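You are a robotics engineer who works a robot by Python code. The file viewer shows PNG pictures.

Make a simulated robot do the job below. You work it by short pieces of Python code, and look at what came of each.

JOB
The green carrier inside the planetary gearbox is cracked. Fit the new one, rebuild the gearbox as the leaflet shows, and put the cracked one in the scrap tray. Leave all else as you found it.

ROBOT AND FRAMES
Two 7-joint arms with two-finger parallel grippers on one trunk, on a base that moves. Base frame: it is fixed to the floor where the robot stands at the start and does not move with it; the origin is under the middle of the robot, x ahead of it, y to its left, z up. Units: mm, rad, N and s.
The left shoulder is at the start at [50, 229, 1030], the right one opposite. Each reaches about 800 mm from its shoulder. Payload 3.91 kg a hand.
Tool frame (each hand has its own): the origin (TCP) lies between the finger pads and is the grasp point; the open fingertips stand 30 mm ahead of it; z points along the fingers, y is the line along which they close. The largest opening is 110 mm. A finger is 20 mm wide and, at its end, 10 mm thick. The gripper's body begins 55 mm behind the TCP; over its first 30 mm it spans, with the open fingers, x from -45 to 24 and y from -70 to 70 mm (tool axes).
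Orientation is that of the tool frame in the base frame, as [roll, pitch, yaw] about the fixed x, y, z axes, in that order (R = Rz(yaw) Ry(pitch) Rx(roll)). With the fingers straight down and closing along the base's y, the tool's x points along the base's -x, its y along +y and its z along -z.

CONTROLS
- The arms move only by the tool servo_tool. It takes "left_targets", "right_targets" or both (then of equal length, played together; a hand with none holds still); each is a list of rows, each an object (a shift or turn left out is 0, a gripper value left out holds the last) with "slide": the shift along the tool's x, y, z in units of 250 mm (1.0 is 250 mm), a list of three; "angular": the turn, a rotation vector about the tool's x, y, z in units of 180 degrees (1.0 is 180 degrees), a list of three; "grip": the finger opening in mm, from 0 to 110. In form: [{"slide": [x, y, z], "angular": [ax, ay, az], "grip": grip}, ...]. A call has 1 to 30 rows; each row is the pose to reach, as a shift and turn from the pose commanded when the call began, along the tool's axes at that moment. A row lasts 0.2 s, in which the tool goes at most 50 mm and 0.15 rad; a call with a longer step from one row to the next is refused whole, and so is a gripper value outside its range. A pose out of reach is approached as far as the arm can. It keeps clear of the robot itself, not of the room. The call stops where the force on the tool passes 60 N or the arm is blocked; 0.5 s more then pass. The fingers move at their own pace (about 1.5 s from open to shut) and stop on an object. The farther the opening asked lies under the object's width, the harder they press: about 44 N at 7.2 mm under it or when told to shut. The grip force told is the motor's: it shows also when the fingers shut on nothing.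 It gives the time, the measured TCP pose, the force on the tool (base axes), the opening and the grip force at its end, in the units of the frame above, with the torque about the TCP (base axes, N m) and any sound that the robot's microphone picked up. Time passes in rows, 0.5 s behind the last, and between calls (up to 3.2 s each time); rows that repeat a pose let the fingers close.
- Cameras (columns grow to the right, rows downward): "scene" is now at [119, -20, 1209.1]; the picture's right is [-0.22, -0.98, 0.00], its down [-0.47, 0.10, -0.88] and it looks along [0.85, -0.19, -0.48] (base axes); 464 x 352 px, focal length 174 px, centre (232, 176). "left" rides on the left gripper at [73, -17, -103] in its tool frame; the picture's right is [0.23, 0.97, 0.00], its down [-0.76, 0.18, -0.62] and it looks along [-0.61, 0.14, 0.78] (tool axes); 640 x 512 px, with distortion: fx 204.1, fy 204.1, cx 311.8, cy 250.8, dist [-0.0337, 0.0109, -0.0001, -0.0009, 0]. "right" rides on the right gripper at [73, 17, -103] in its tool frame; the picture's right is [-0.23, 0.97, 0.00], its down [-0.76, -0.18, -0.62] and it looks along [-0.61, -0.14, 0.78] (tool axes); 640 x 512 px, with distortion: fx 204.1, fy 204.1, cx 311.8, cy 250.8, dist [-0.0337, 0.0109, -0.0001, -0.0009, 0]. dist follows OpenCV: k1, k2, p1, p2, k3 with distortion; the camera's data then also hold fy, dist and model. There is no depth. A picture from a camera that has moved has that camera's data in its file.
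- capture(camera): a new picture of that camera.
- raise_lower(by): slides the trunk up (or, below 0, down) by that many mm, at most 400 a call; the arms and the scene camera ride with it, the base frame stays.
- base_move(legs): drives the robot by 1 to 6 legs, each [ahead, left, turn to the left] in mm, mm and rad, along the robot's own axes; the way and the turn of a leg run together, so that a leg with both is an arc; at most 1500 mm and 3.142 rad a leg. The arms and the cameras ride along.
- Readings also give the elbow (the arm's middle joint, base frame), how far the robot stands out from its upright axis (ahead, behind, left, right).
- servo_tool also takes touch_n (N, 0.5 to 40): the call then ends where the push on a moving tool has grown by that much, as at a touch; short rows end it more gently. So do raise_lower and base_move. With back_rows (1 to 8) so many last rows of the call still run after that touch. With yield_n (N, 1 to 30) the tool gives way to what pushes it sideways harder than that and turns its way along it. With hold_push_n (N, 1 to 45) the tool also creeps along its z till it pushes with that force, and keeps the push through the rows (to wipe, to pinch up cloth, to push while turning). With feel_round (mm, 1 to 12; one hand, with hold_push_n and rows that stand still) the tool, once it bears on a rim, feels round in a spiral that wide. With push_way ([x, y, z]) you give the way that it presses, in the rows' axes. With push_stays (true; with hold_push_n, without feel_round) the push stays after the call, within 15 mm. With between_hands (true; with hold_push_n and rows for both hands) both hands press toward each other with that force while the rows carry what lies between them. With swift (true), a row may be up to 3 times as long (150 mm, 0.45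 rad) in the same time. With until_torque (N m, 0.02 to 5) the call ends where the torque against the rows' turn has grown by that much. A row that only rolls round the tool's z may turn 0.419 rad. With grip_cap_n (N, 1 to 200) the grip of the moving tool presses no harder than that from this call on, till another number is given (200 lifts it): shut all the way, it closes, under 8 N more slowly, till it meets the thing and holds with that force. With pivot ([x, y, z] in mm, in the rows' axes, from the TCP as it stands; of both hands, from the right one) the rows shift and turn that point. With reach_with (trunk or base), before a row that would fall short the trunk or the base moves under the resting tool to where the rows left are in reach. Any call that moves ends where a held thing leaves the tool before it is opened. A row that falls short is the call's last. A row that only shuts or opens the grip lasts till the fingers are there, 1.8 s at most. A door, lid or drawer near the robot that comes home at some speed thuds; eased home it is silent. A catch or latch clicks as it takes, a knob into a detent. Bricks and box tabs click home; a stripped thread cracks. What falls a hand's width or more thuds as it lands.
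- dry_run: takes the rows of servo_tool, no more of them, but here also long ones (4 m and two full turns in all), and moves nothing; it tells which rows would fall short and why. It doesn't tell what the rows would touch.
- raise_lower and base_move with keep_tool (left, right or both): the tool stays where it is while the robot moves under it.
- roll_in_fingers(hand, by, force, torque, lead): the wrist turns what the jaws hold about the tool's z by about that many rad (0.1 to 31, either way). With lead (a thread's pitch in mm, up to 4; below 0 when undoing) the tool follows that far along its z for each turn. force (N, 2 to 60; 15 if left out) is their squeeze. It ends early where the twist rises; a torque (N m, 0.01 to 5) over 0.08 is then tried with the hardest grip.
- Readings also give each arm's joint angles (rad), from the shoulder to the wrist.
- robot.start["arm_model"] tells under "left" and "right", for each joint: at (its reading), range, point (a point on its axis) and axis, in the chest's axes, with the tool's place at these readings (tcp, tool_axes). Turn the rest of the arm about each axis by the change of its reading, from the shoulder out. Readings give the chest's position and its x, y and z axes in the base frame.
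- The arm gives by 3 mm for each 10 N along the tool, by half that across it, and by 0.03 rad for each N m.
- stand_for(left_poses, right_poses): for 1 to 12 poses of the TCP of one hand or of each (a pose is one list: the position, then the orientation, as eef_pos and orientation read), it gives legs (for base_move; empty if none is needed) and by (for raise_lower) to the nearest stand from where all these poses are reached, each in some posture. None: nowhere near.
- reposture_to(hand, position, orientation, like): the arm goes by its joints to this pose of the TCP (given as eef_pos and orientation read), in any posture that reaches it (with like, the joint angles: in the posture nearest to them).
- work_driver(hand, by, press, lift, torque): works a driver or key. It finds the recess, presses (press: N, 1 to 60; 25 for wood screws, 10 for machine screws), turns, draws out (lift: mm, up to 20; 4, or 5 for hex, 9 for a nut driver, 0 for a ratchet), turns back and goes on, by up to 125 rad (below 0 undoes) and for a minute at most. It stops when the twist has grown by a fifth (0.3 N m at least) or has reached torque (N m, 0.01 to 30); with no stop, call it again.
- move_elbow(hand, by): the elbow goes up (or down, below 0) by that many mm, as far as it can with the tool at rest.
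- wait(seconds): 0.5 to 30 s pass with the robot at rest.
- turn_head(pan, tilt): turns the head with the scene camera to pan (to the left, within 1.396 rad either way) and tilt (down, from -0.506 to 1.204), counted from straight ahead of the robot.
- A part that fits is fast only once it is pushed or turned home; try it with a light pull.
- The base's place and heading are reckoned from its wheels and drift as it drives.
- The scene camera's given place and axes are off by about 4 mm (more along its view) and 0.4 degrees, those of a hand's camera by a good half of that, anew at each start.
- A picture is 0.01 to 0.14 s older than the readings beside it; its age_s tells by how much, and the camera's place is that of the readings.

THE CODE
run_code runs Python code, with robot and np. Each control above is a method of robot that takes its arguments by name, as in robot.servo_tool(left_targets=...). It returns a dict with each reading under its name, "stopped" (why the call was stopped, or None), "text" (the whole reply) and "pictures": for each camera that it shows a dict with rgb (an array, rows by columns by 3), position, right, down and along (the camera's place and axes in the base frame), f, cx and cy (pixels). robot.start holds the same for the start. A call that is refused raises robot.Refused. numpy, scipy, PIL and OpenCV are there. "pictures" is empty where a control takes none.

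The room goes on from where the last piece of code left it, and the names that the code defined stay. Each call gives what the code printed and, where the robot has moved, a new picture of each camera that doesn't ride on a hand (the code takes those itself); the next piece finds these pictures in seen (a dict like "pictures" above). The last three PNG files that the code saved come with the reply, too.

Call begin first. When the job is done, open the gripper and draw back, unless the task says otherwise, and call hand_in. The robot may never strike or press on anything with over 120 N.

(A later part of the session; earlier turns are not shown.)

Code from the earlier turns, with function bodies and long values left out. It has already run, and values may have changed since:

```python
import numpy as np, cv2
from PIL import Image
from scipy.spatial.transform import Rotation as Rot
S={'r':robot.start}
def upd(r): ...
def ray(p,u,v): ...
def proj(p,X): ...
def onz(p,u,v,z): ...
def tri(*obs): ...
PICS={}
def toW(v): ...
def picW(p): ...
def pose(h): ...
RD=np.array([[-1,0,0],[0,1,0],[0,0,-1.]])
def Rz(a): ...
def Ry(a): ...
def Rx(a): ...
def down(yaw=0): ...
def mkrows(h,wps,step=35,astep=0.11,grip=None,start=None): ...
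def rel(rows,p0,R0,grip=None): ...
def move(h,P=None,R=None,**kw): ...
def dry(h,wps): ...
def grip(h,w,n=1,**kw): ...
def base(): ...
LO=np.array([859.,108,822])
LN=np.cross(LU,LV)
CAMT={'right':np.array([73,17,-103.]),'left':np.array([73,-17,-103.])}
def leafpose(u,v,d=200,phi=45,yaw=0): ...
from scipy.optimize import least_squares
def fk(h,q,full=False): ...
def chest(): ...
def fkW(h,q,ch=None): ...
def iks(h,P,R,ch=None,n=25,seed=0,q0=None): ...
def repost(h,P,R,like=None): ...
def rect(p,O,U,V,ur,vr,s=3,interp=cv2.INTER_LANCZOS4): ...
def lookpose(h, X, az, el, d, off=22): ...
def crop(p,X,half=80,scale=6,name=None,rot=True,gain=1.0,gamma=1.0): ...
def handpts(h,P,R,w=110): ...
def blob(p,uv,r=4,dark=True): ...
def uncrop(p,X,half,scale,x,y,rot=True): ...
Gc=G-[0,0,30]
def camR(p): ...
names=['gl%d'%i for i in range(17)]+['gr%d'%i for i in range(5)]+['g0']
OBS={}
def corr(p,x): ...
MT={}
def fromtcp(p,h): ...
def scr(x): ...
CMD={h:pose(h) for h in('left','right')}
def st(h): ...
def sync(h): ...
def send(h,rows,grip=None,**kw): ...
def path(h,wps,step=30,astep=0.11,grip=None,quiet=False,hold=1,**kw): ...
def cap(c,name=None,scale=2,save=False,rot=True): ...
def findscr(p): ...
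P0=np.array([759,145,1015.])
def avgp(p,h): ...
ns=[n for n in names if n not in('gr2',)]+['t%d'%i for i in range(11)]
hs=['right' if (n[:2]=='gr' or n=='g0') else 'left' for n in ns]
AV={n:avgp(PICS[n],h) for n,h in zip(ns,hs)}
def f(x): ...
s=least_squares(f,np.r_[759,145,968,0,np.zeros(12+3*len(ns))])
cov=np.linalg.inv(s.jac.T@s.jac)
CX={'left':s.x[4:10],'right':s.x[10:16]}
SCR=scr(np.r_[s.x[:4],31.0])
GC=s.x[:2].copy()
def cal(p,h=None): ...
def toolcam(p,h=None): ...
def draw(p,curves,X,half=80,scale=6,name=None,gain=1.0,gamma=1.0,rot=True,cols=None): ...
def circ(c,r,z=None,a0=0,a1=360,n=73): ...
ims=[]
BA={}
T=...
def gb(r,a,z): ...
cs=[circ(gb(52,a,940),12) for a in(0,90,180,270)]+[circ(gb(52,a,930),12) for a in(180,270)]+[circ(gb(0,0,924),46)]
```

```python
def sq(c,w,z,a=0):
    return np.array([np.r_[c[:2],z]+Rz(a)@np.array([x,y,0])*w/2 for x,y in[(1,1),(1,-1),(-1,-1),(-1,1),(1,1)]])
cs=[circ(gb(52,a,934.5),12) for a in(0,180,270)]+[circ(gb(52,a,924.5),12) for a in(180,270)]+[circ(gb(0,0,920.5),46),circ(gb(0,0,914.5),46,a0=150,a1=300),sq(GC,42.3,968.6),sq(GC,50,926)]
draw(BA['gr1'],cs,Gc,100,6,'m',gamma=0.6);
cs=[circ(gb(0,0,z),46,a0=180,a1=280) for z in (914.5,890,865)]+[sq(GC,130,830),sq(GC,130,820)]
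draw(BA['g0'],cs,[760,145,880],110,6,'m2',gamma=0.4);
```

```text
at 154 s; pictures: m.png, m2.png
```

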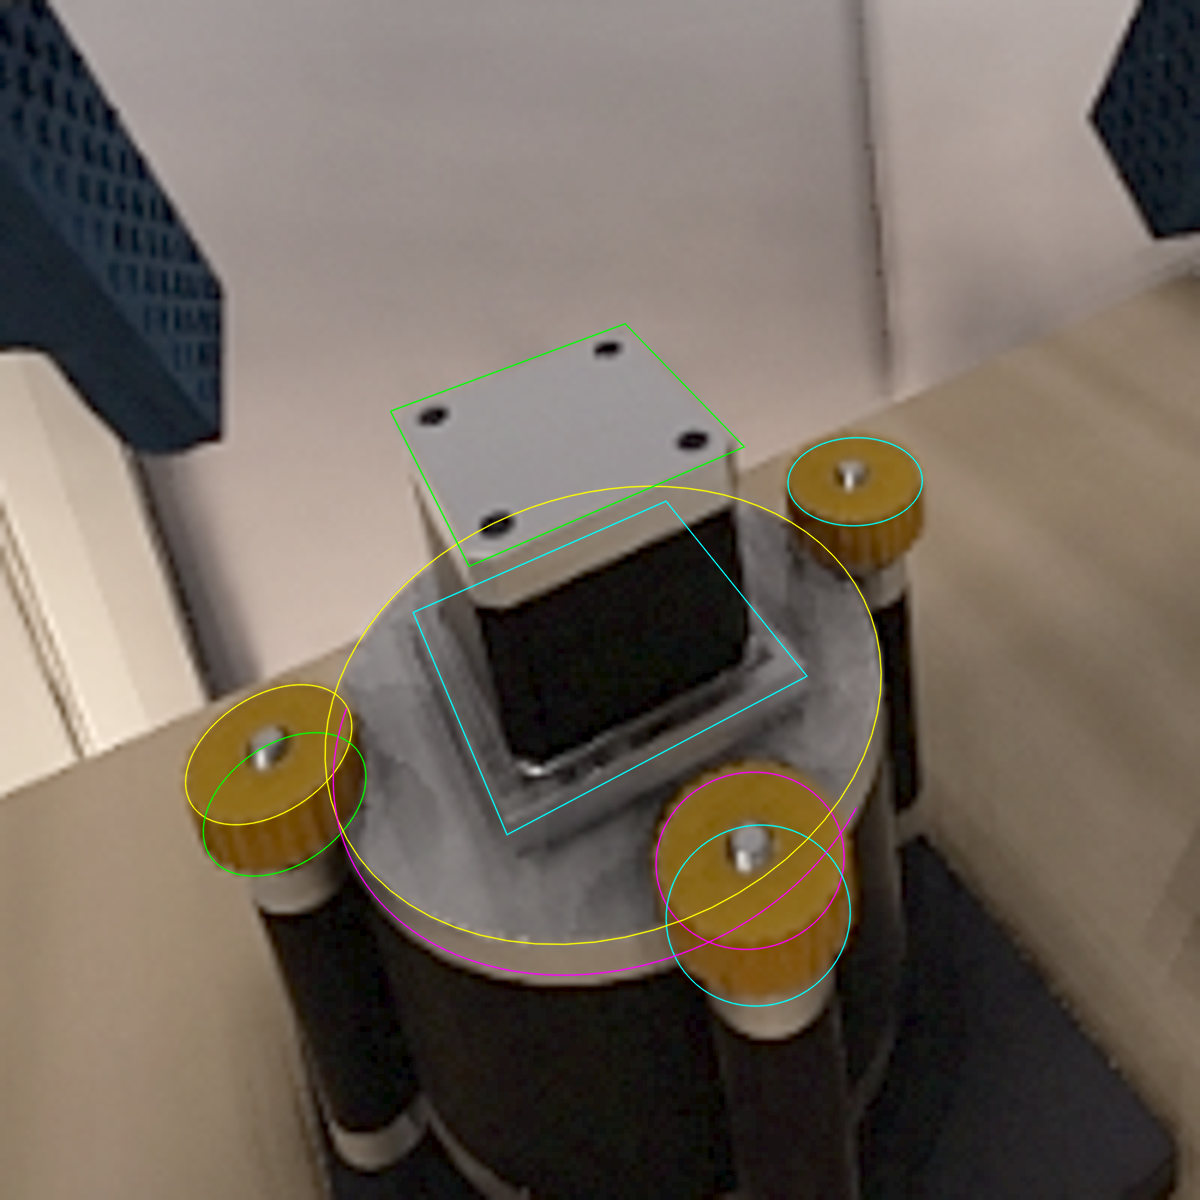

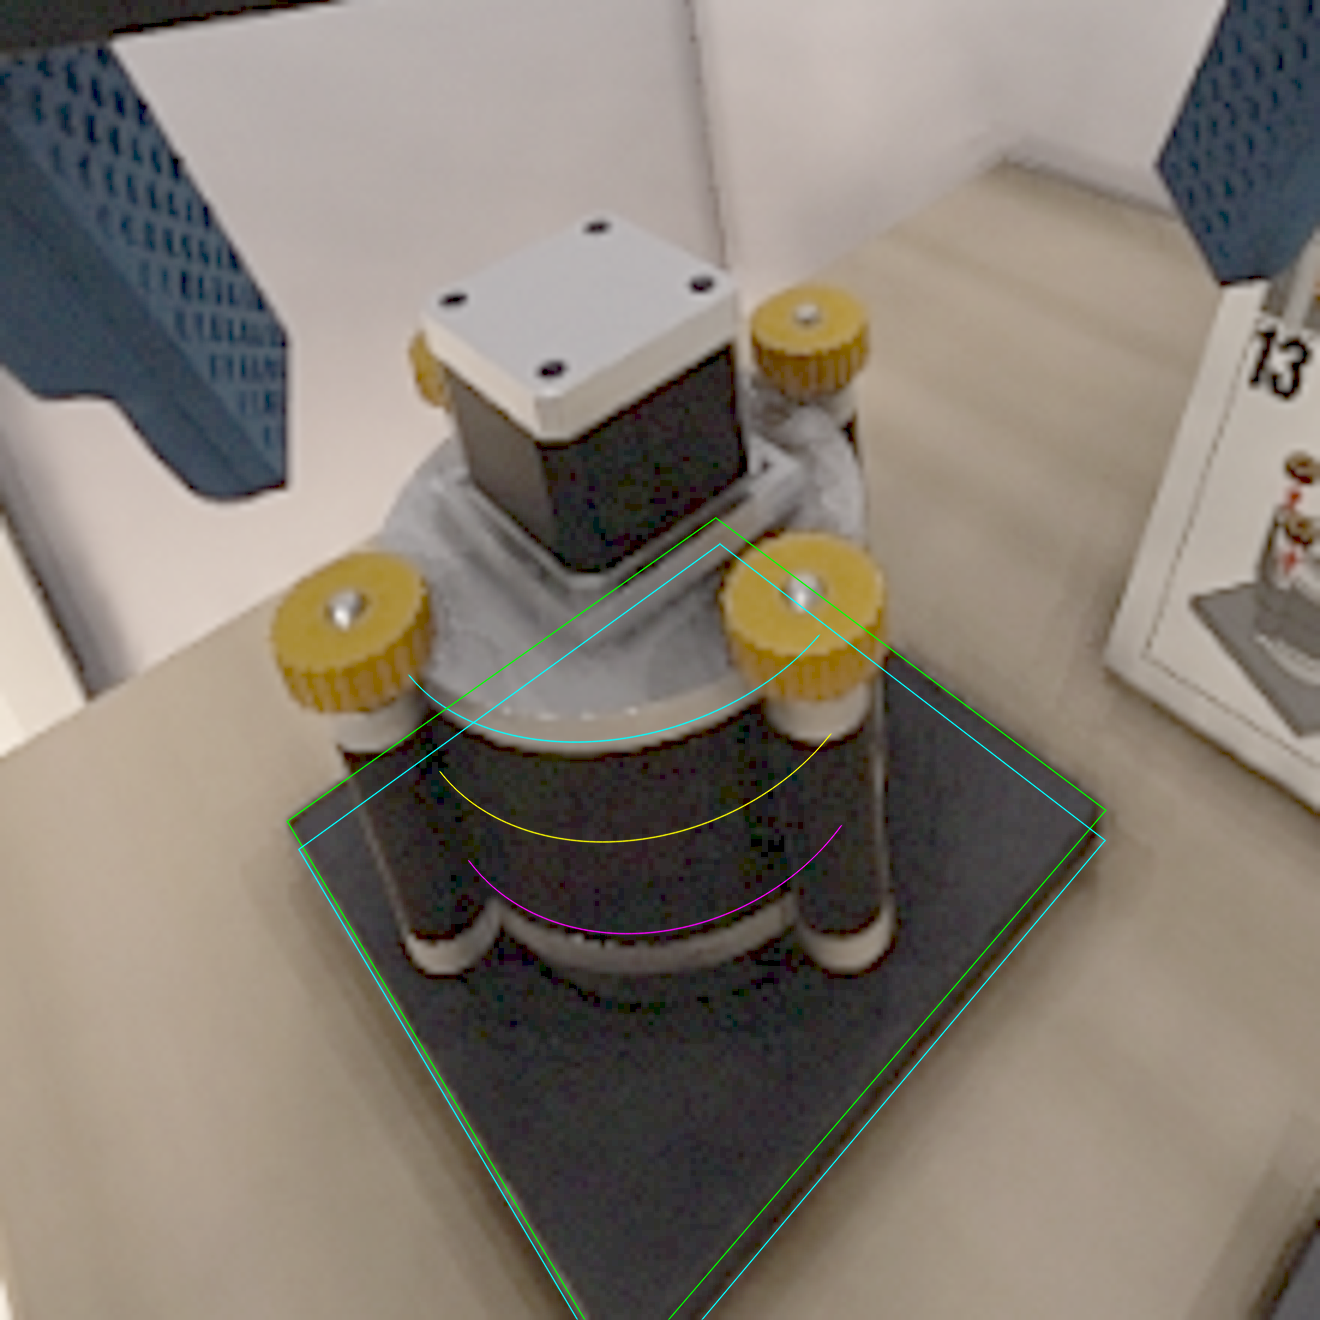

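```python
move('right',[660,-400,1100],RD)
MR=np.array([788,-92,845.])
path('left',[([750,145,1040],RD),([760,-60,1040],RD)])
ims=[]
for i,(az,el,d) in enumerate([(0,28,175),(0,50,190),(60,30,180)]):
    P,R=lookpose('left',MR,az,el,d); hp=handpts('left',P,R); print(P.round(),hp[:,2].min().round(),((hp-LO)@LN).min().round())
    move('left',P,R); p=cal(cap('left','mr%d'%i))
    ims.append(draw(p,[circ(MR,17),circ(MR,6),circ(MR,17,819)],MR,45,6,gamma=0.6))
Image.fromarray(np.hstack(ims)).save('m.png')
```

```text
r p [ 660.6 -400.8 1099.2] rot [-0.2  0.3  0.4] d [ 0.6 -0.8 -0.8] [-0.2  0.3  0.4] F [ 0.5  0.4 -0.1] T [0.   0.01 0.02] w 110.0 gf 0.0  
l p [ 760.4  -59.9 1039. ] rot [0.  0.1 0.2] d [ 0.4  0.1 -1. ] [0.  0.1 0.2] F [ 0.3  0.1 -0.2] T [ 0.01 -0.01  0.  ] w 110.1 gf 0.0  
[789. -75. 905.] 874.0 76.0
l p [789.2 -75.8 904. ] rot [ 0.3 -5.9  0. ] d [-0.  -0.8 -0.7] [0.3 0.1 0.1] F [-0.5  0.1 -0.2] T [-0.01 -0.01  0.01] w 110.1 gf 0.0  
[755. -75. 910.] 879.0 103.0
l p [755.2 -73.1 908.5] rot [ -0.2 -27.8   0.1] d [-0.1  1.9 -2. ] [-0.2  0.2  0.1] F [-0.6 -0.4  0.9] T [ 0.01 -0.02 -0.04] w 110.1 gf 0.1  
[772. -86. 909.] 878.0 49.0
l p [771.1 -86.8 908. ] rot [ 0.3 -7.9 59.9] d [-0.5 -0.4 -1. ] [ 0.   0.3 -0.1] F [ 0.8 -0.7 -0.1] T [-0.01 -0.01 -0.04] w 110.1 gf 0.1
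at 163 s; pictures: scene, m.png
```

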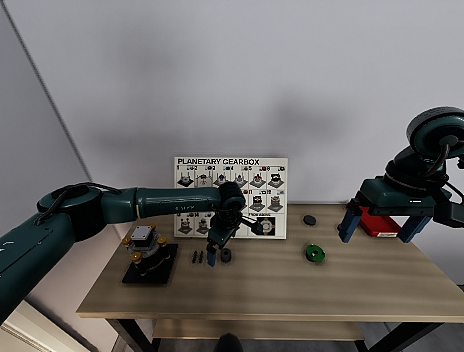

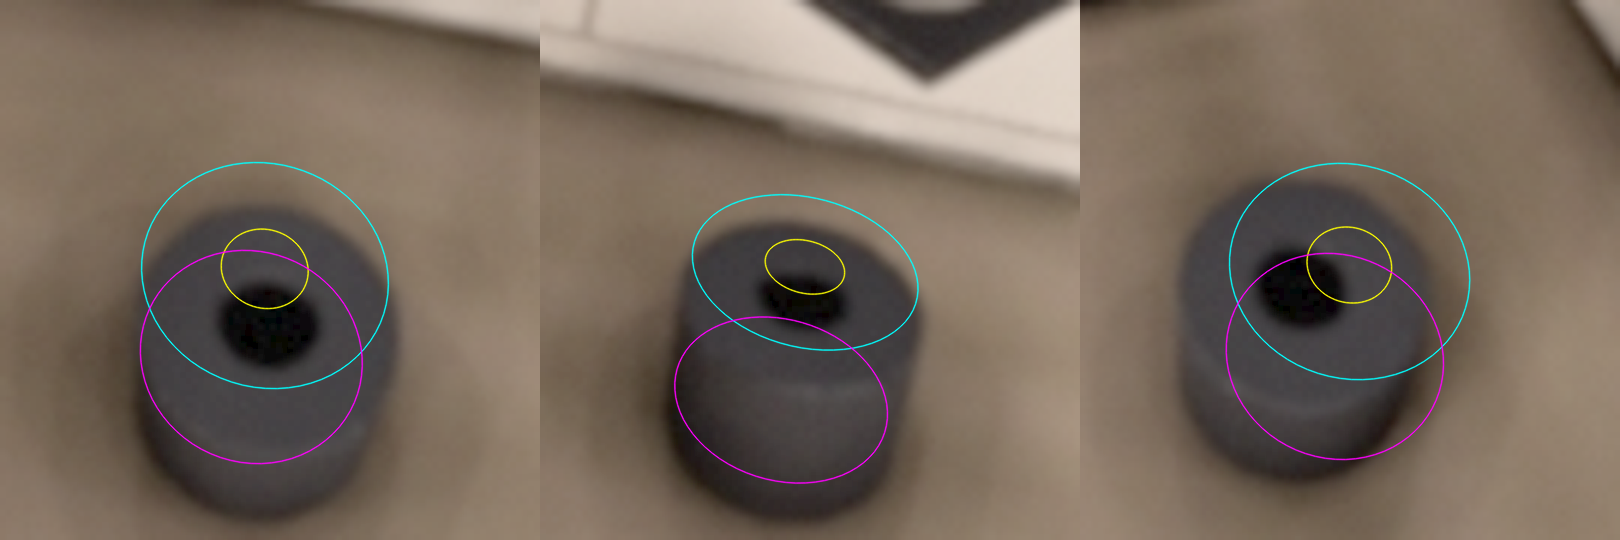

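```python
ob=[]
for i,(x,y) in enumerate([(268,325),(803-540,301),(1302-1080,288)]):
    p=cal(PICS['mr%d'%i]); ob.append((p,*uncrop(p,MR,45,6,x,y)))
X,e=tri(*ob); print(X,e); MR=X.copy()
ims=[draw(cal(PICS['mr%d'%i]),[circ(MR,17),circ(MR,6),circ(MR,17,819)],MR,45,6,gamma=0.6) for i in range(3)]
Image.fromarray(np.hstack(ims)).save('m.png')
path('left',[([760,-80,1040],down(30)),([GC[0],GC[1],1040],RD)],grip=62)
move('left',[GC[0],GC[1],1005],RD,step=10)
p=cal(cap('left','t'))
def locscr(p):
    o=findscr(p)
    s=least_squares(lambda d:np.r_[(proj(p,SCR-d)-o).ravel()/0.12,d/0.6],np.zeros(3)); return s.x
print(locscr(p), p['position']+locscr(p)-p['Rt']@toolcam(p)['position'])
```

```text
[780.3 -93.3 844.7] [0.6, 0.7, 0.2]
l p [ 759.3  147.3 1038.9] rot [ 0.1 -0.1 -0.1] d [ 0.6  1.8 -1.1] [ 0.1 -0.1 -0.1] F [ 0.3 -0.2  0.3] T [ 0.01 -0.   -0.01] w 61.6 gf 0.0  
l p [ 758.9  146.7 1005. ] rot [ 0.2 -0.1 -0. ] d [0.1 1.3 0. ] [ 0.2 -0.1 -0. ] F [-0.  -0.5  0.4] T [ 0.03 -0.02 -0.01] w 61.6 gf 0.1  
[-0.01 -0.41  0.31] [ 759.76  146.79 1005.23]
at 167 s; pictures: scene, m.png
```

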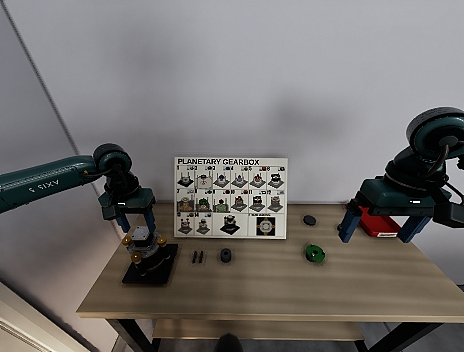

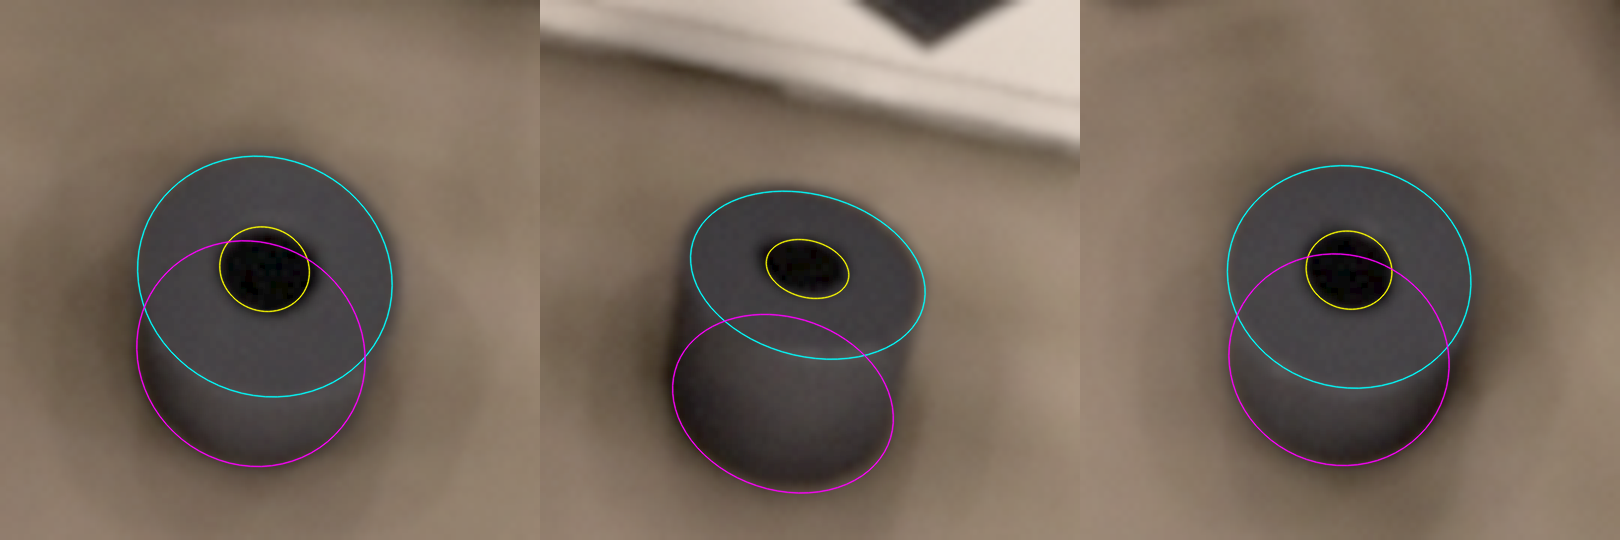

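```python
def vtcp(p,d): return p['position']+d-p['Rt']@toolcam(p)['position']
def nudge(h,d,R=None,**kw):
    kw.setdefault('step',5)
    return move(h,CMD[h][0]+np.array(d,float),R,**kw)
move('left',[GC[0]-0.8,GC[1]-1.2,973],down(0.3),step=8)
p=cal(cap('left','t')); t=vtcp(p,locscr(p)); print(t)
nudge('left',[GC[0]-t[0],GC[1]-t[1],0])
p=cal(cap('left','t')); t=vtcp(p,locscr(p)); print(t)
def grip(h,w,cap=None,n=1):
    kw={} if cap is None else dict(grip_cap_n=cap)
    r=upd(robot.servo_tool(**{h+'_targets':[dict(grip=float(w))]*(n+2)},**kw)); st(h); return r
grip('left',0,cap=30)
p=cal(cap('left','motor_grasp')); t=vtcp(p,locscr(p)); print(t, findscr(p))
REC={'motor':dict(tcp=t,cmd=CMD['left'])}
nudge('left',[0,0,4],step=1,touch_n=15)
nudge('left',[0,0,6],step=2,touch_n=15)
cap('left','t',save=True);
```

```text
l p [757.1 144.5 973.5] rot [ 0.1 -0.1  0.5] d [-0.8  0.3  0.5] [ 0.1 -0.1  0.2] F [-0.1  0.7 -0.5] T [ 0.02 -0.01  0.  ] w 61.6 gf 0.1  
[758.33 145.11 973.13]
l p [757.1 144.8 973.4] rot [ 0.1 -0.1  0.5] d [-1.2  0.2  0.4] [ 0.1 -0.1  0.2] F [ 0.2  0.4 -0.4] T [-0.   -0.01 -0.02] w 61.6 gf 0.0  
[758.26 145.35 973.06]
l p [759.5 144.9 972.5] rot [ 0.1 -0.1  0.5] d [ 1.2  0.4 -0.5] [ 0.1 -0.1  0.2] F [-0.1  0.9 -0.6] T [ 0.01  0.02 -0.01] w 42.0 gf 26.2  
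[759.52 145.32 972.67] [[327.9  259.39]
 [284.21 251.58]
 [291.88 212.39]
 [341.73 222.68]]
l p [759.5 144.9 972.5] rot [ 0.1 -0.1  0.5] d [ 1.2  0.4 -4.5] [ 0.1 -0.1  0.2] F [ 1.  -2.7 -8. ] T [-0.03 -0.08  0.01] w 42.0 gf 25.8  
l p [757.6 144.7 981. ] rot [ 0.1 -0.1  0.5] d [-0.7  0.2 -2. ] [ 0.1 -0.1  0.2] F [ 0.4  0.3 -4.3] T [-0.01 -0.02  0.01] w 42.0 gf 26.1  ['heard: pop']
at 173 s; pictures: scene, t.png
```

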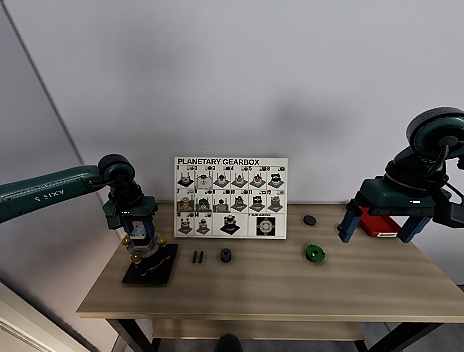

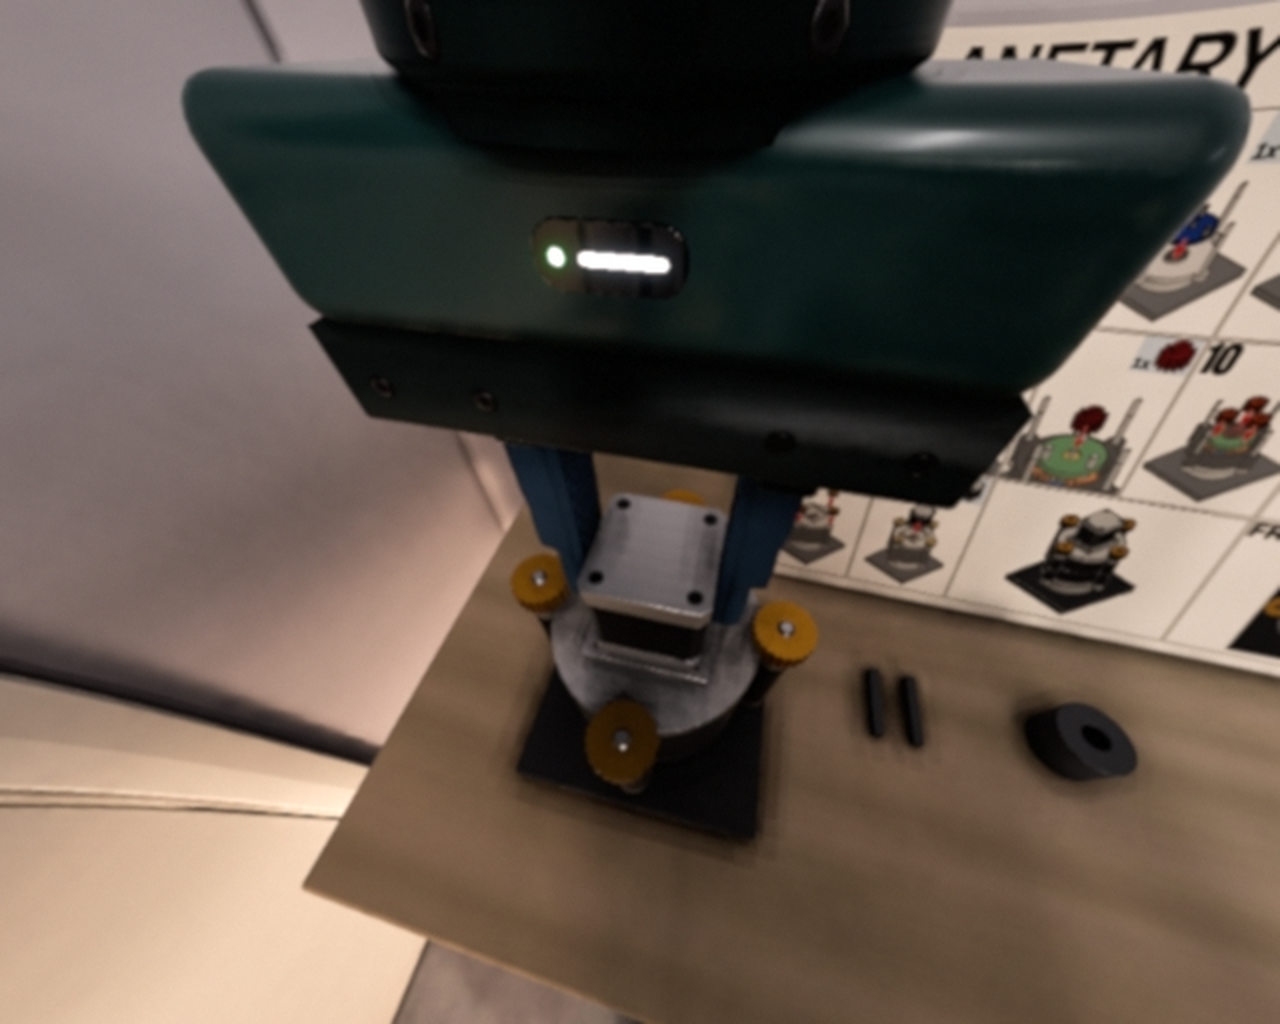

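```python
nudge('left',[0,0,25],step=3,touch_n=12)
nudge('left',[0,0,35],step=10)
p=cal(cap('left','motor_hand')); print(findscr(dict(toolcam(p),position=toolcam(p)['position']))[:0] if False else '')
P,R=lookpose('right',[GC[0],GC[1],975],70,82,280,off=20); print(P, handpts('right',P,R).round())
path('right',[([680,-200,1050],Rz(40)@Ry(-40)@RD),(P,R)])
p=cal(cap('right','t',save=True))
crop(p,[GC[0],GC[1],975],70,8,'m',gamma=0.6);
```

```text
l p [ 758.8  144.8 1007.2] rot [ 0.1 -0.1  0.5] d [ 0.5  0.3 -0.8] [ 0.1 -0.1  0.2] F [-0.   0.7 -3.8] T [ 0.01 -0.01  0.  ] w 42.0 gf 26.7  
l p [ 759.3  146.4 1041.2] rot [ 0.1 -0.1  0.5] d [ 1.   1.9 -1.8] [ 0.1 -0.1  0.2] F [-0.1 -0.1 -3.4] T [-0.   -0.01  0.01] w 42.0 gf 26.3  

[ 722.69   -3.3  1030.07] [[ 794.    4. 1025.]
 [ 785.    7. 1025.]
 [ 682.   45. 1025.]
 [ 672.   48. 1025.]
 [ 791.   -5. 1007.]
 [ 782.   -2. 1007.]
 [ 678.   36. 1007.]
 [ 669.   39. 1007.]
 [ 788.  -56. 1096.]
 [ 713.  -29. 1096.]
 [ 638.   -2. 1096.]
 [ 777.  -87. 1035.]
 [ 702.  -60. 1035.]
 [ 627.  -32. 1035.]
 [ 660. -127.  990.]
 [ 669. -101. 1004.]]
r p [ 722.    -1.6 1029. ] rot [ -0.3 -62.   70.2] d [-0.7  1.7 -1.1] [-0.1 -0.1 -0.1] F [-0.3 -1.  -0.1] T [ 0.01 -0.03  0.  ] w 110.0 gf 0.0
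at 180 s; pictures: scene, t.png, m.png
```

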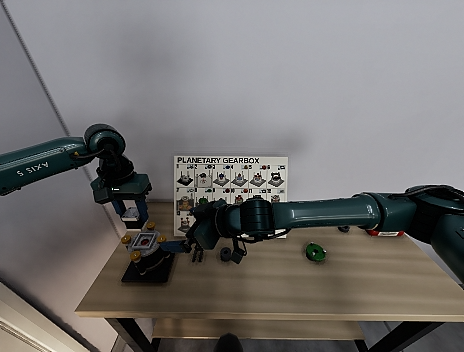

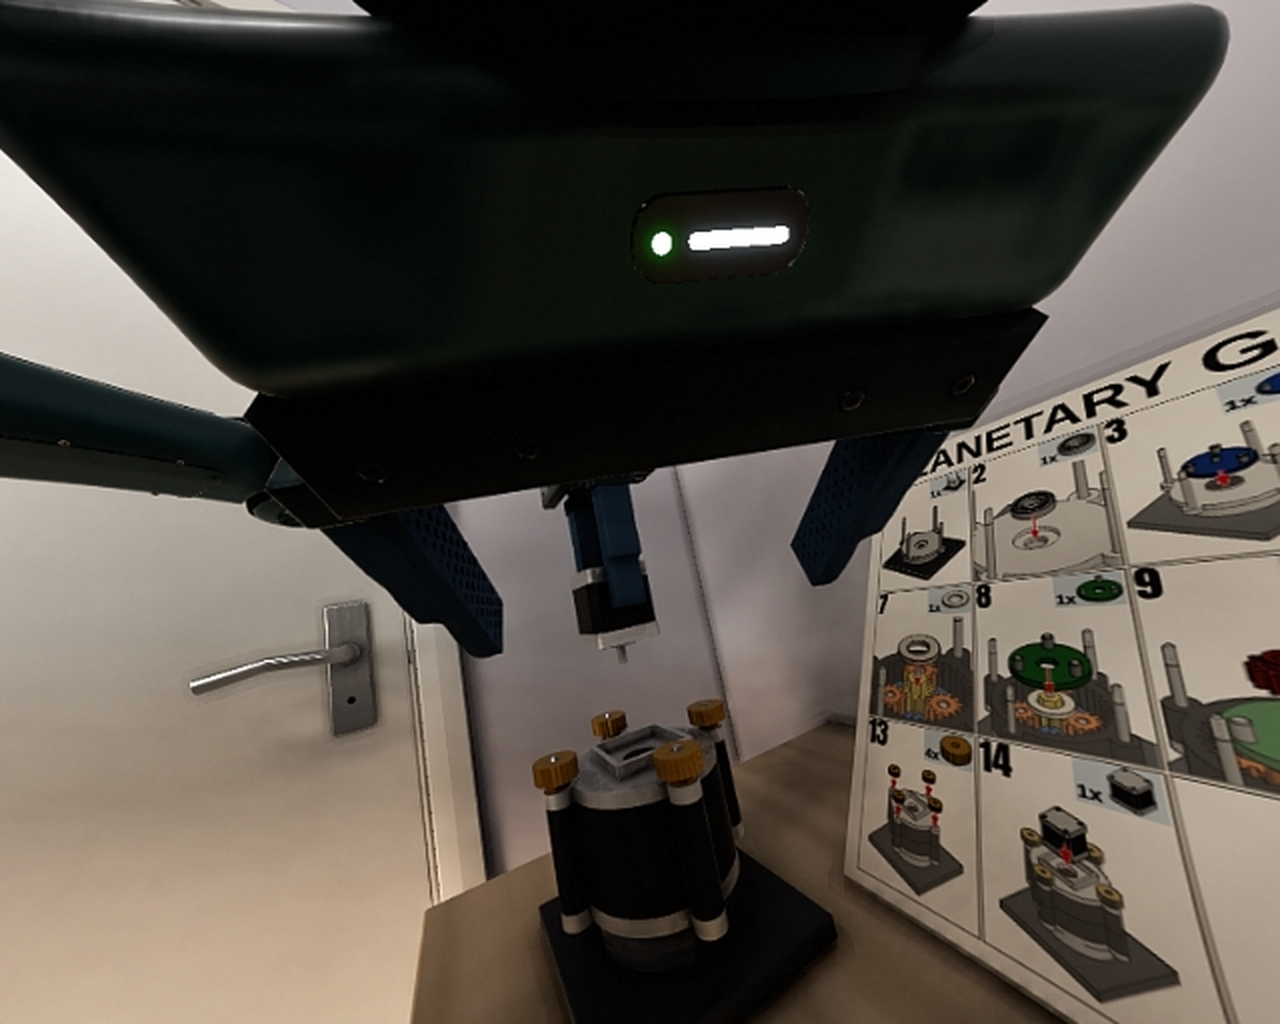

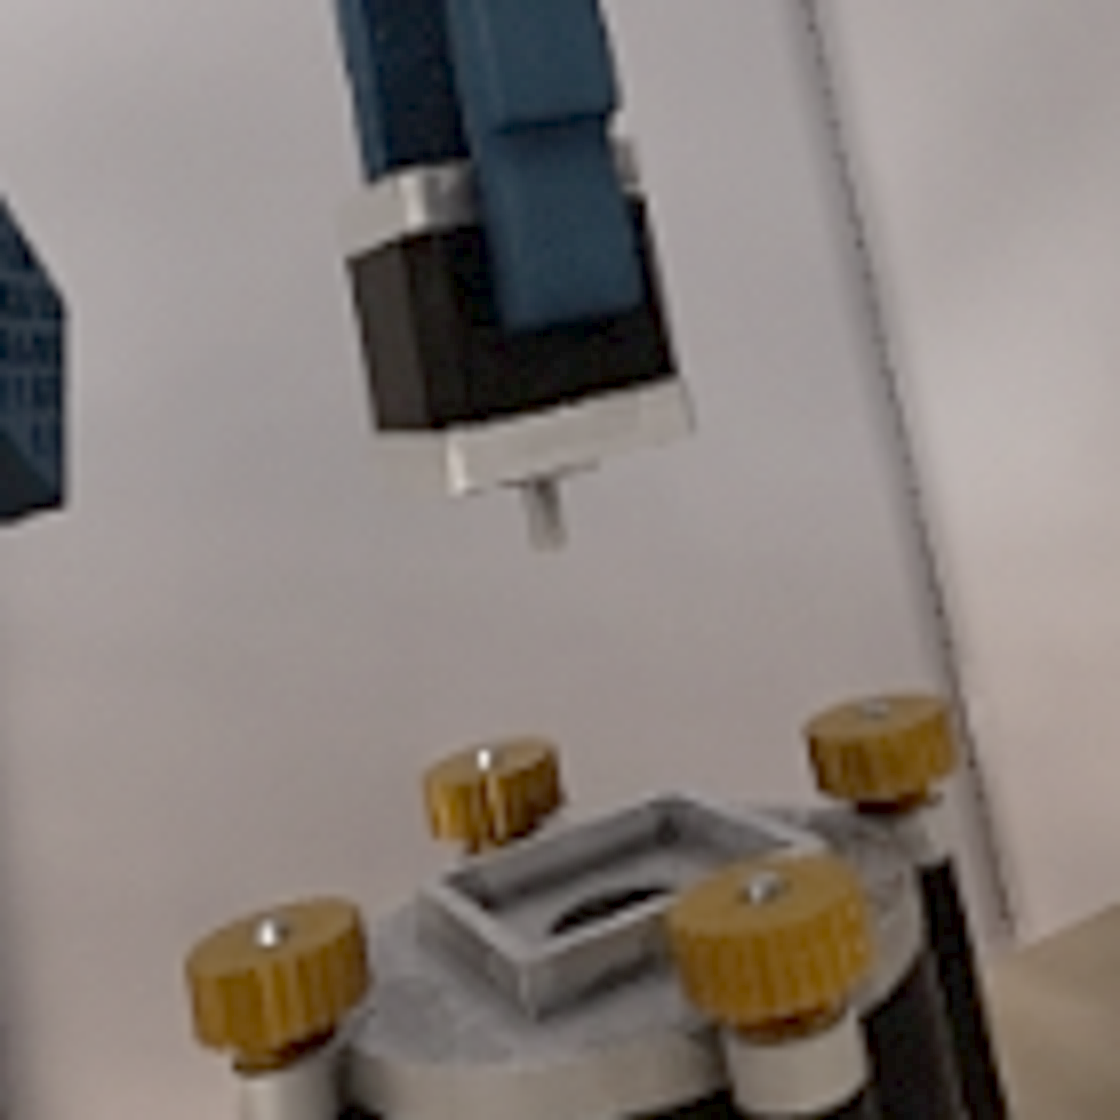

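```python
RPARK=([660,-400,1100],RD)
path('right',[([680,-200,1060],Rz(40)@Ry(-40)@RD),RPARK])
path('left',[([MR[0]+0.8,MR[1],1030],None),([MR[0]+0.8,MR[1],935],None)],step=20)
p=cal(cap('left','t'))
draw(p,[circ(MR,17),circ(MR,17,819)],MR,60,8,'m',gamma=0.6)
nudge('left',[0,0,-25],step=3,touch_n=4)
```

```text
r p [ 661.5 -398.9 1101.4] rot [-0.  -0.2  0.3] d [1.5 1.1 1.4] [-0.  -0.2  0.3] F [ 0.3 -0.4  0.1] T [ 0.02 -0.01  0.03] w 110.0 gf 0.1  
l p [781.3 -92.2 933.1] rot [ 0.1 -0.1  0.5] d [ 0.2  1.1 -1.9] [ 0.1 -0.1  0.2] F [ 0.1  0.2 -3.9] T [ 0.01 -0.03 -0.05] w 42.0 gf 26.2  
l p [781.5 -91.3 908. ] rot [ 0.1 -0.1  0.5] d [ 0.4  2.  -2. ] [ 0.1 -0.1  0.2] F [-0.2  0.7 -4.2] T [ 0.01  0.02 -0.03] w 42.0 gf 25.6
at 190 s; pictures: scene, m.png
```

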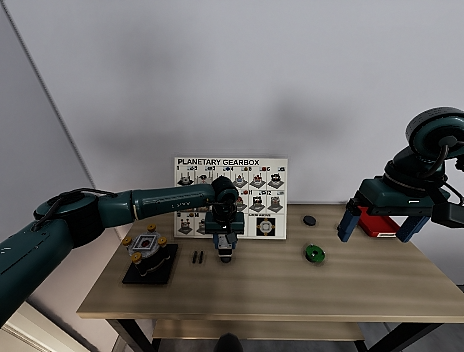

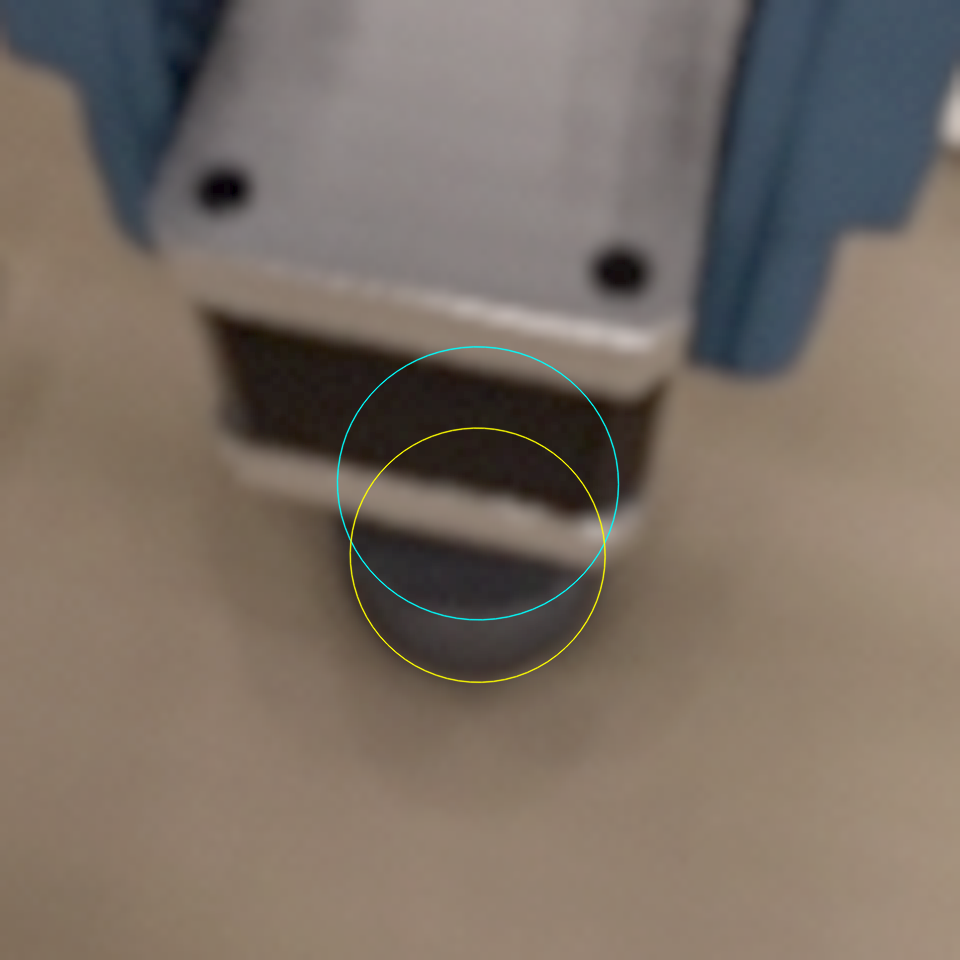

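```python
nudge('left',[0,-1,0])
r=nudge('left',[0,0,-16],step=1,touch_n=4)
print(r['text'])
```

```text
l p [781.6 -92.7 909.2] rot [ 0.1 -0.1  0.5] d [ 0.5  1.6 -0.8] [ 0.1 -0.1  0.2] F [ 0.1  0.2 -4.6] T [-0.02 -0.06  0.  ] w 42.0 gf 26.7  
l p [781.6 -92.8 899. ] rot [ 0.1 -0.1  0.5] d [0. 0. 0.] [0. 0. 0.] F [-1.1 -0.1 -2.2] T [-0.01 -0.01  0.02] w 42.0 gf 26.4 stopped in row 14 (left hand): the force on the tool changed by as much as was asked; the commanded pose now lies on the row's line, as far along as the tool got ["stopped in row 14 (left hand): the force on the tool changed by as much as was asked; the commanded pose now lies on the row's line, as far along as the tool got"]
clock: 193.7
left_eef_pos: [778.7, 114.4, 899.0]
left_orientation: [3.14, 0.001, -2.869]
left_force: [-1.0, -0.4, -2.2]
left_wrist_torque: [-0.01, -0.01, 0.02]
left_gripper_width: 42.0
left_finger_force: 26.4
left_joint angles: [1.351, 0.25, -1.593, 1.433, -1.773, 1.468, -1.944]
left_elbow: [584.6, 339.6, 1127.0]
right_eef_pos: [742.7, -212.4, 1101.1]
right_orientation: [-3.141, 0.003, -2.873]
right_force: [0.1, -0.1, 0.5]
right_wrist_torque: [0.0, -0.03, -0.01]
right_gripper_width: 110.0
right_finger_force: 0.0
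right_joint angles: [1.852, 1.23, -1.529, 2.152, -1.323, 1.77, -2.19]
right_elbow: [622.9, -478.2, 1222.3]
left joints allow a turn about the tool's z of: [1.047, -5.236]
trunk travel left (down, up): [-411.0, 92.0]
robot x, y, heading: [323.0, -32.8, 0.264]
stands out: [521.0, 295.0, 345.0, 577.0]
chest position: [324.7, -30.3, 1192.1]
chest axes: [[0.9634, 0.2679, -0.0002], [-0.2679, 0.9634, 0.0], [0.0002, 0.0, 1.0]]
head pan, tilt: [0.0, 0.552]
stopped in row 14 (left hand): the force on the tool changed by as much as was asked; the commanded pose now lies on the row's line, as far along as the tool got
at 194 s; pictures: scene
```

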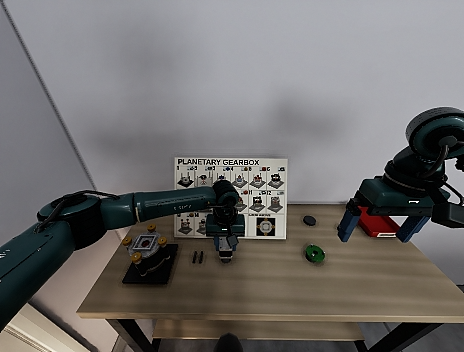

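```python
import re
def send(h,rows,grip=None,**kw):
    p0,R0=CMD[h]
    r=upd(robot.servo_tool(**{h+'_targets':rel(rows,p0,R0,grip)},**kw))
    CMD[h]=rows[-1]
    p,R=pose(h)
    if kw.get('hold_push_n') or kw.get('yield_n'): sync(h)
    elif r['stopped']:
        d=rows[-1][0]-p0; L_=np.linalg.norm(d)
        straight=L_>0.1 and all(np.linalg.norm(np.cross(q-p0,d/L_))<1e-3 and Rot.from_matrix(Rq@R0.T).magnitude()<1e-3 for q,Rq in rows)
        if straight and "row's line" in r['stopped']: CMD[h]=(p0+d/L_*((p-p0)@d/L_),R0)
        else: sync(h)
    elif np.linalg.norm(p-CMD[h][0])>10 or Rot.from_matrix(R@CMD[h][1].T).magnitude()>0.05: print('!! off the commanded pose',p-CMD[h][0]); sync(h); r['short']=True
    return r
def st(h):
    r=S['r']; p,R=pose(h)
    e=Rot.from_matrix(R@RD.T).as_euler('xyz',degrees=True)
    d=p-CMD[h][0]; da=Rot.from_matrix(R@CMD[h][1].T).as_rotvec(degrees=True)
    extra=[l.replace(": the force on the tool changed by as much as was asked; the commanded pose now lies on the row's line, as far along as the tool got"," TOUCH") for l in r['text'].split('\n') if not any(l.startswith(k) for k in('clock','left_','right_','trunk','robot x','stands','chest','head','left joints','right joints'))]
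    print(h[0],'p',p.round(1),'rot',e.round(1),'d',d.round(1),'F',toW(r[h+'_force']).round(1),'T',toW(r[h+'_wrist_torque']).round(2),'w',r[h+'_gripper_width'],'gf',r[h+'_finger_force'],extra or '')
def feel(h,t=0.6):
    r=upd(robot.wait(seconds=t)); st(h); return toW(r[h+'_force'])
nudge('left',[0,0,-0.7]); feel('left')
REC['motor']['park']=CMD['left']
grip('left',62)
p=cal(cap('left','motor_park'))
nudge('left',[0,0,60],step=10)
p=cal(cap('left','t')); crop(p,[780,-93,870],60,6,'m',gamma=0.7)
path('left',[([760,-60,1030],RD),([GC[0],GC[1],1030],RD),([GC[0]+30,GC[1]+10,995],RD)],grip=90)
p=cal(cap('left','top0')); crop(p,gb(0,0,925),90,6,'m2',gamma=0.7);
```

```text
l p [781.6 -92.8 899. ] rot [ 0.1 -0.1  0.5] d [0.  0.  0.7] F [ 0.8  0.1 -3.1] T [ 0.02  0.03 -0.02] w 42.0 gf 26.9 
l p [781.6 -92.7 899. ] rot [ 0.1 -0.1  0.5] d [0.  0.1 0.7] F [-0.7 -0.6 -2.6] T [-0.02  0.01  0.02] w 42.0 gf 25.7 
l p [778.9 -92.7 898.9] rot [ 0.1 -0.1  0.5] d [-2.7  0.1  0.6] F [ 0.2 -0.1 -0.4] T [0.07 0.01 0.06] w 61.7 gf 0.0 
l p [780.8 -93.7 959.1] rot [ 0.1 -0.1  0.5] d [-0.8 -0.9  0.8] F [ 0.   0.  -0.4] T [-0.02  0.03 -0.03] w 61.7 gf 0.0 
l p [789.6 153.9 995.6] rot [ 0.2  0.2 -0. ] d [ 0.9 -1.5  0.6] F [ 0.3 -0.4  0.2] T [-0.02  0.01 -0.02] w 89.9 gf 0.1
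at 200 s; pictures: scene, m.png, m2.png
```

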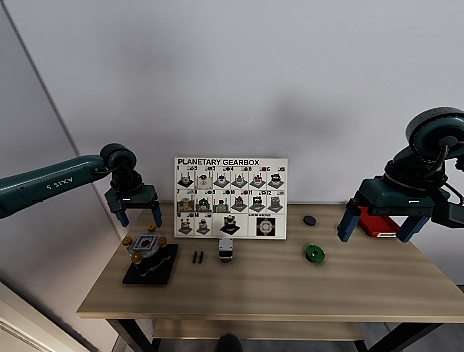

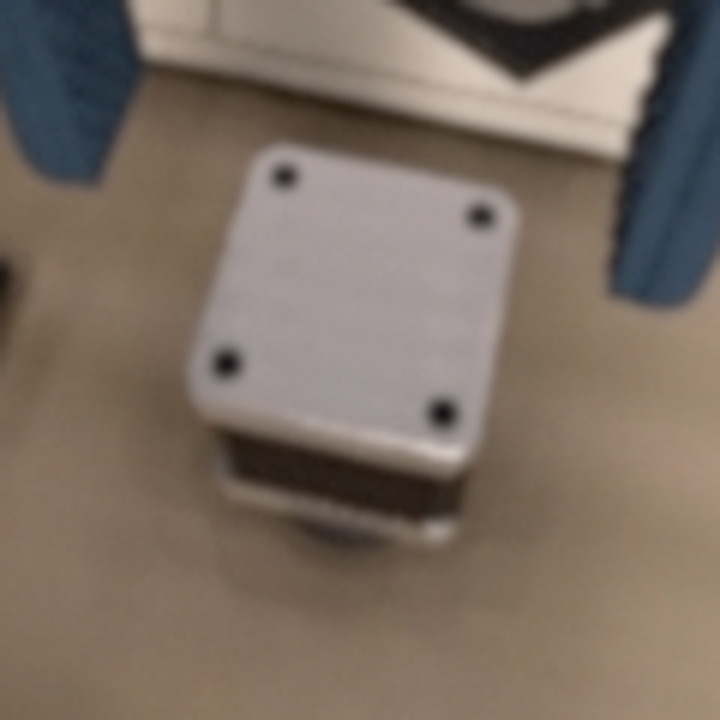

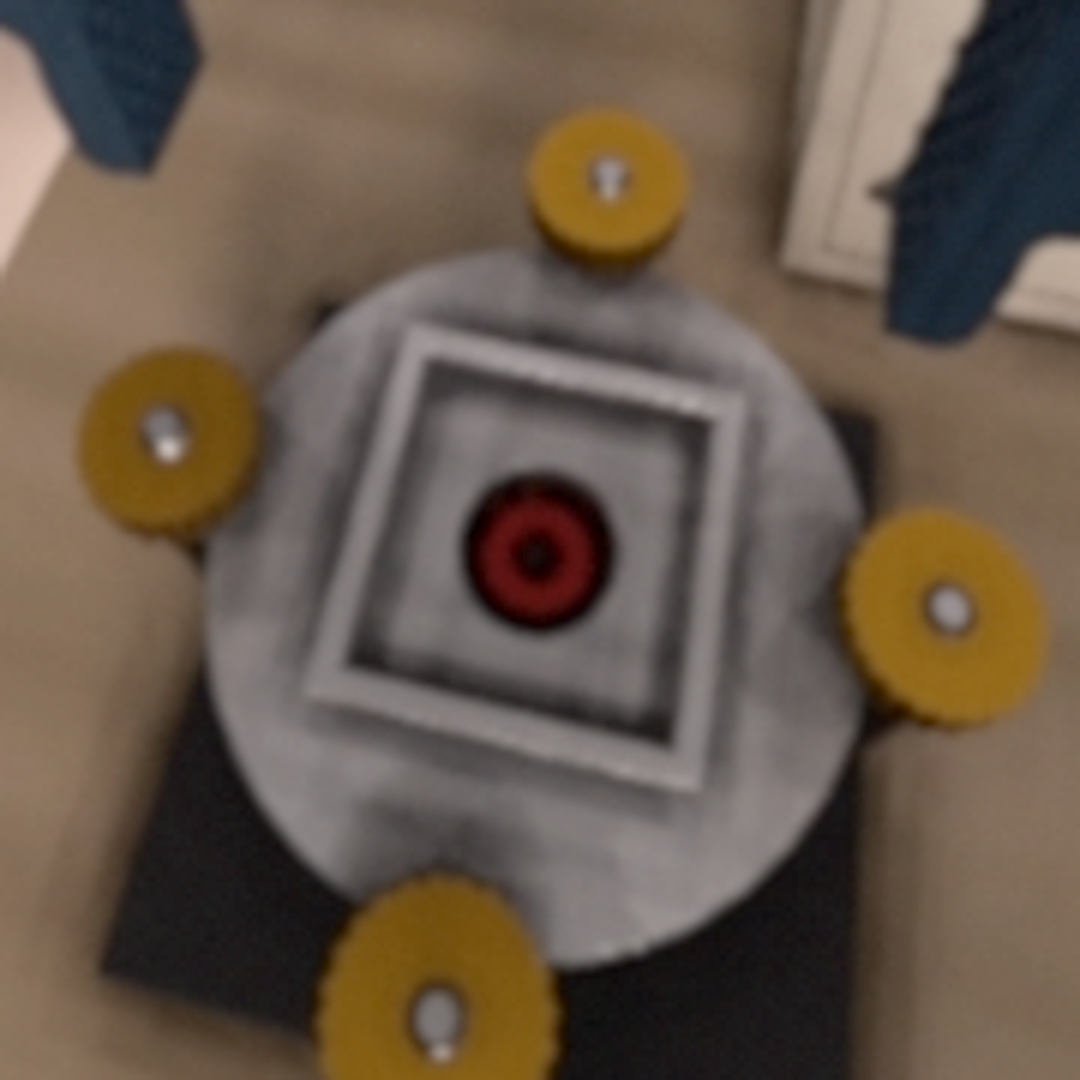

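```python
def edges(p,C,w=3.0,feat=None,sign=0,minc=4):
    # C: Nx3 curve. returns measured edge points, normals, strength
    q=proj(p,C); t=np.gradient(q,axis=0); t/=np.linalg.norm(t,axis=1)[:,None]+1e-9; n=np.stack([t[:,1],-t[:,0]],1)
    ss=np.arange(-w-1.5,w+1.51,0.25); M=(q[:,None,:]+ss[None,:,None]*n[:,None,:]).astype(np.float32)
    im=p['rgb'].astype(np.float32)
    if feat is not None: im=feat(im)[...,None]
    im=cv2.GaussianBlur(im,(0,0),0.6); 
    pr=cv2.remap(im,M[...,0],M[...,1],cv2.INTER_CUBIC).reshape(len(q),len(ss),-1)
    d=(pr[:,4:]-pr[:,:-4]); sm=ss[2:-2]
    g=np.linalg.norm(d,axis=2) if sign==0 else np.clip(sign*d[...,0],0,None)
    gm=g*(np.abs(sm)<=w); k=gm.argmax(1); pk=gm.max(1)
    wt=np.clip(g-0.6*pk[:,None],0,None)*(np.abs(sm[None]-sm[k][:,None])<=1.75)
    off=(wt*sm).sum(1)/(wt.sum(1)+1e-9)
    ok=(pk>minc)&(np.abs(sm[k])<w-0.1)
    return q+off[:,None]*n,n,ok
def efit(model,x0,prior,ws=(3.5,2.5,1.5),verbose=True,feat=None,sign=0,minc=4):
    # model(x)-> list of (pic, curve)
    x0=np.array(x0,float); x=x0.copy(); prior=np.array(prior,float)
    for w in ws:
        E=[edges(p,C,w,feat,sign,minc) for p,C in model(x)]
        def f(x):
            return np.r_[np.concatenate([(((proj(p,C)-e)*n).sum(1))[ok] for (p,C),(e,n,ok) in zip(model(x),E)])/0.4,(x-x0)/prior]
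        s=least_squares(f,x,loss='soft_l1',f_scale=0.8); x=s.x
    res=s.fun[:-len(x)]*0.4
    if verbose: print('fit',x.round(2),'n',len(res),'/',sum(len(e[0]) for e in E),'med',np.median(np.abs(res)).round(2))
    return x
def seg(a,b,n=15,m=0.1): return np.array(a)+np.linspace(m,1-m,n)[:,None]*(np.array(b)-np.array(a))
def sqe(c,w,z,a=0,sides=(0,1,2,3),m=0.12):
    s_=sq(c,w,z,a); return [seg(s_[i],s_[i+1],m=m) for i in sides]
def shifted(p,d): q=dict(p); q['position']=p['position']+d; return q
p=cal(PICS['top0'])
def model(x):
    q=shifted(p,x[:3]); out=[(q,c) for c in sqe(GC,x[3],x[4],x[5])+sqe(GC,x[6],x[4],x[5])]
    out+=[(q,circ(gb(52,a+x[5],935.3),x[7],a0=a-110,a1=a+110,n=30)) for a in(0,90,180,270)]
    return out
x=efit(model,[0,0,0,50,928,0.3,43.5,12],[1,1,1,2,2,1,2,.5])
draw(shifted(p,x[:3]),[c for _,c in model(x)],gb(0,0,925),90,6,'m',gamma=0.7)
ims=[]
for n in('gr1','gr3','gr4'):
    ims.append(draw(BA[n],[sq(GC,x[3],x[4],x[5]),sq(GC,x[3],920.6,x[5])],gb(0,0,925),45,6,gamma=0.6))
Image.fromarray(np.hstack(ims)).save('m2.png')
```

```text
fit [  0.16   0.34   1.6   50.54 927.93   0.42  42.6   12.28] n 236 / 240 med 0.11
at 200 s; pictures: m.png, m2.png
```

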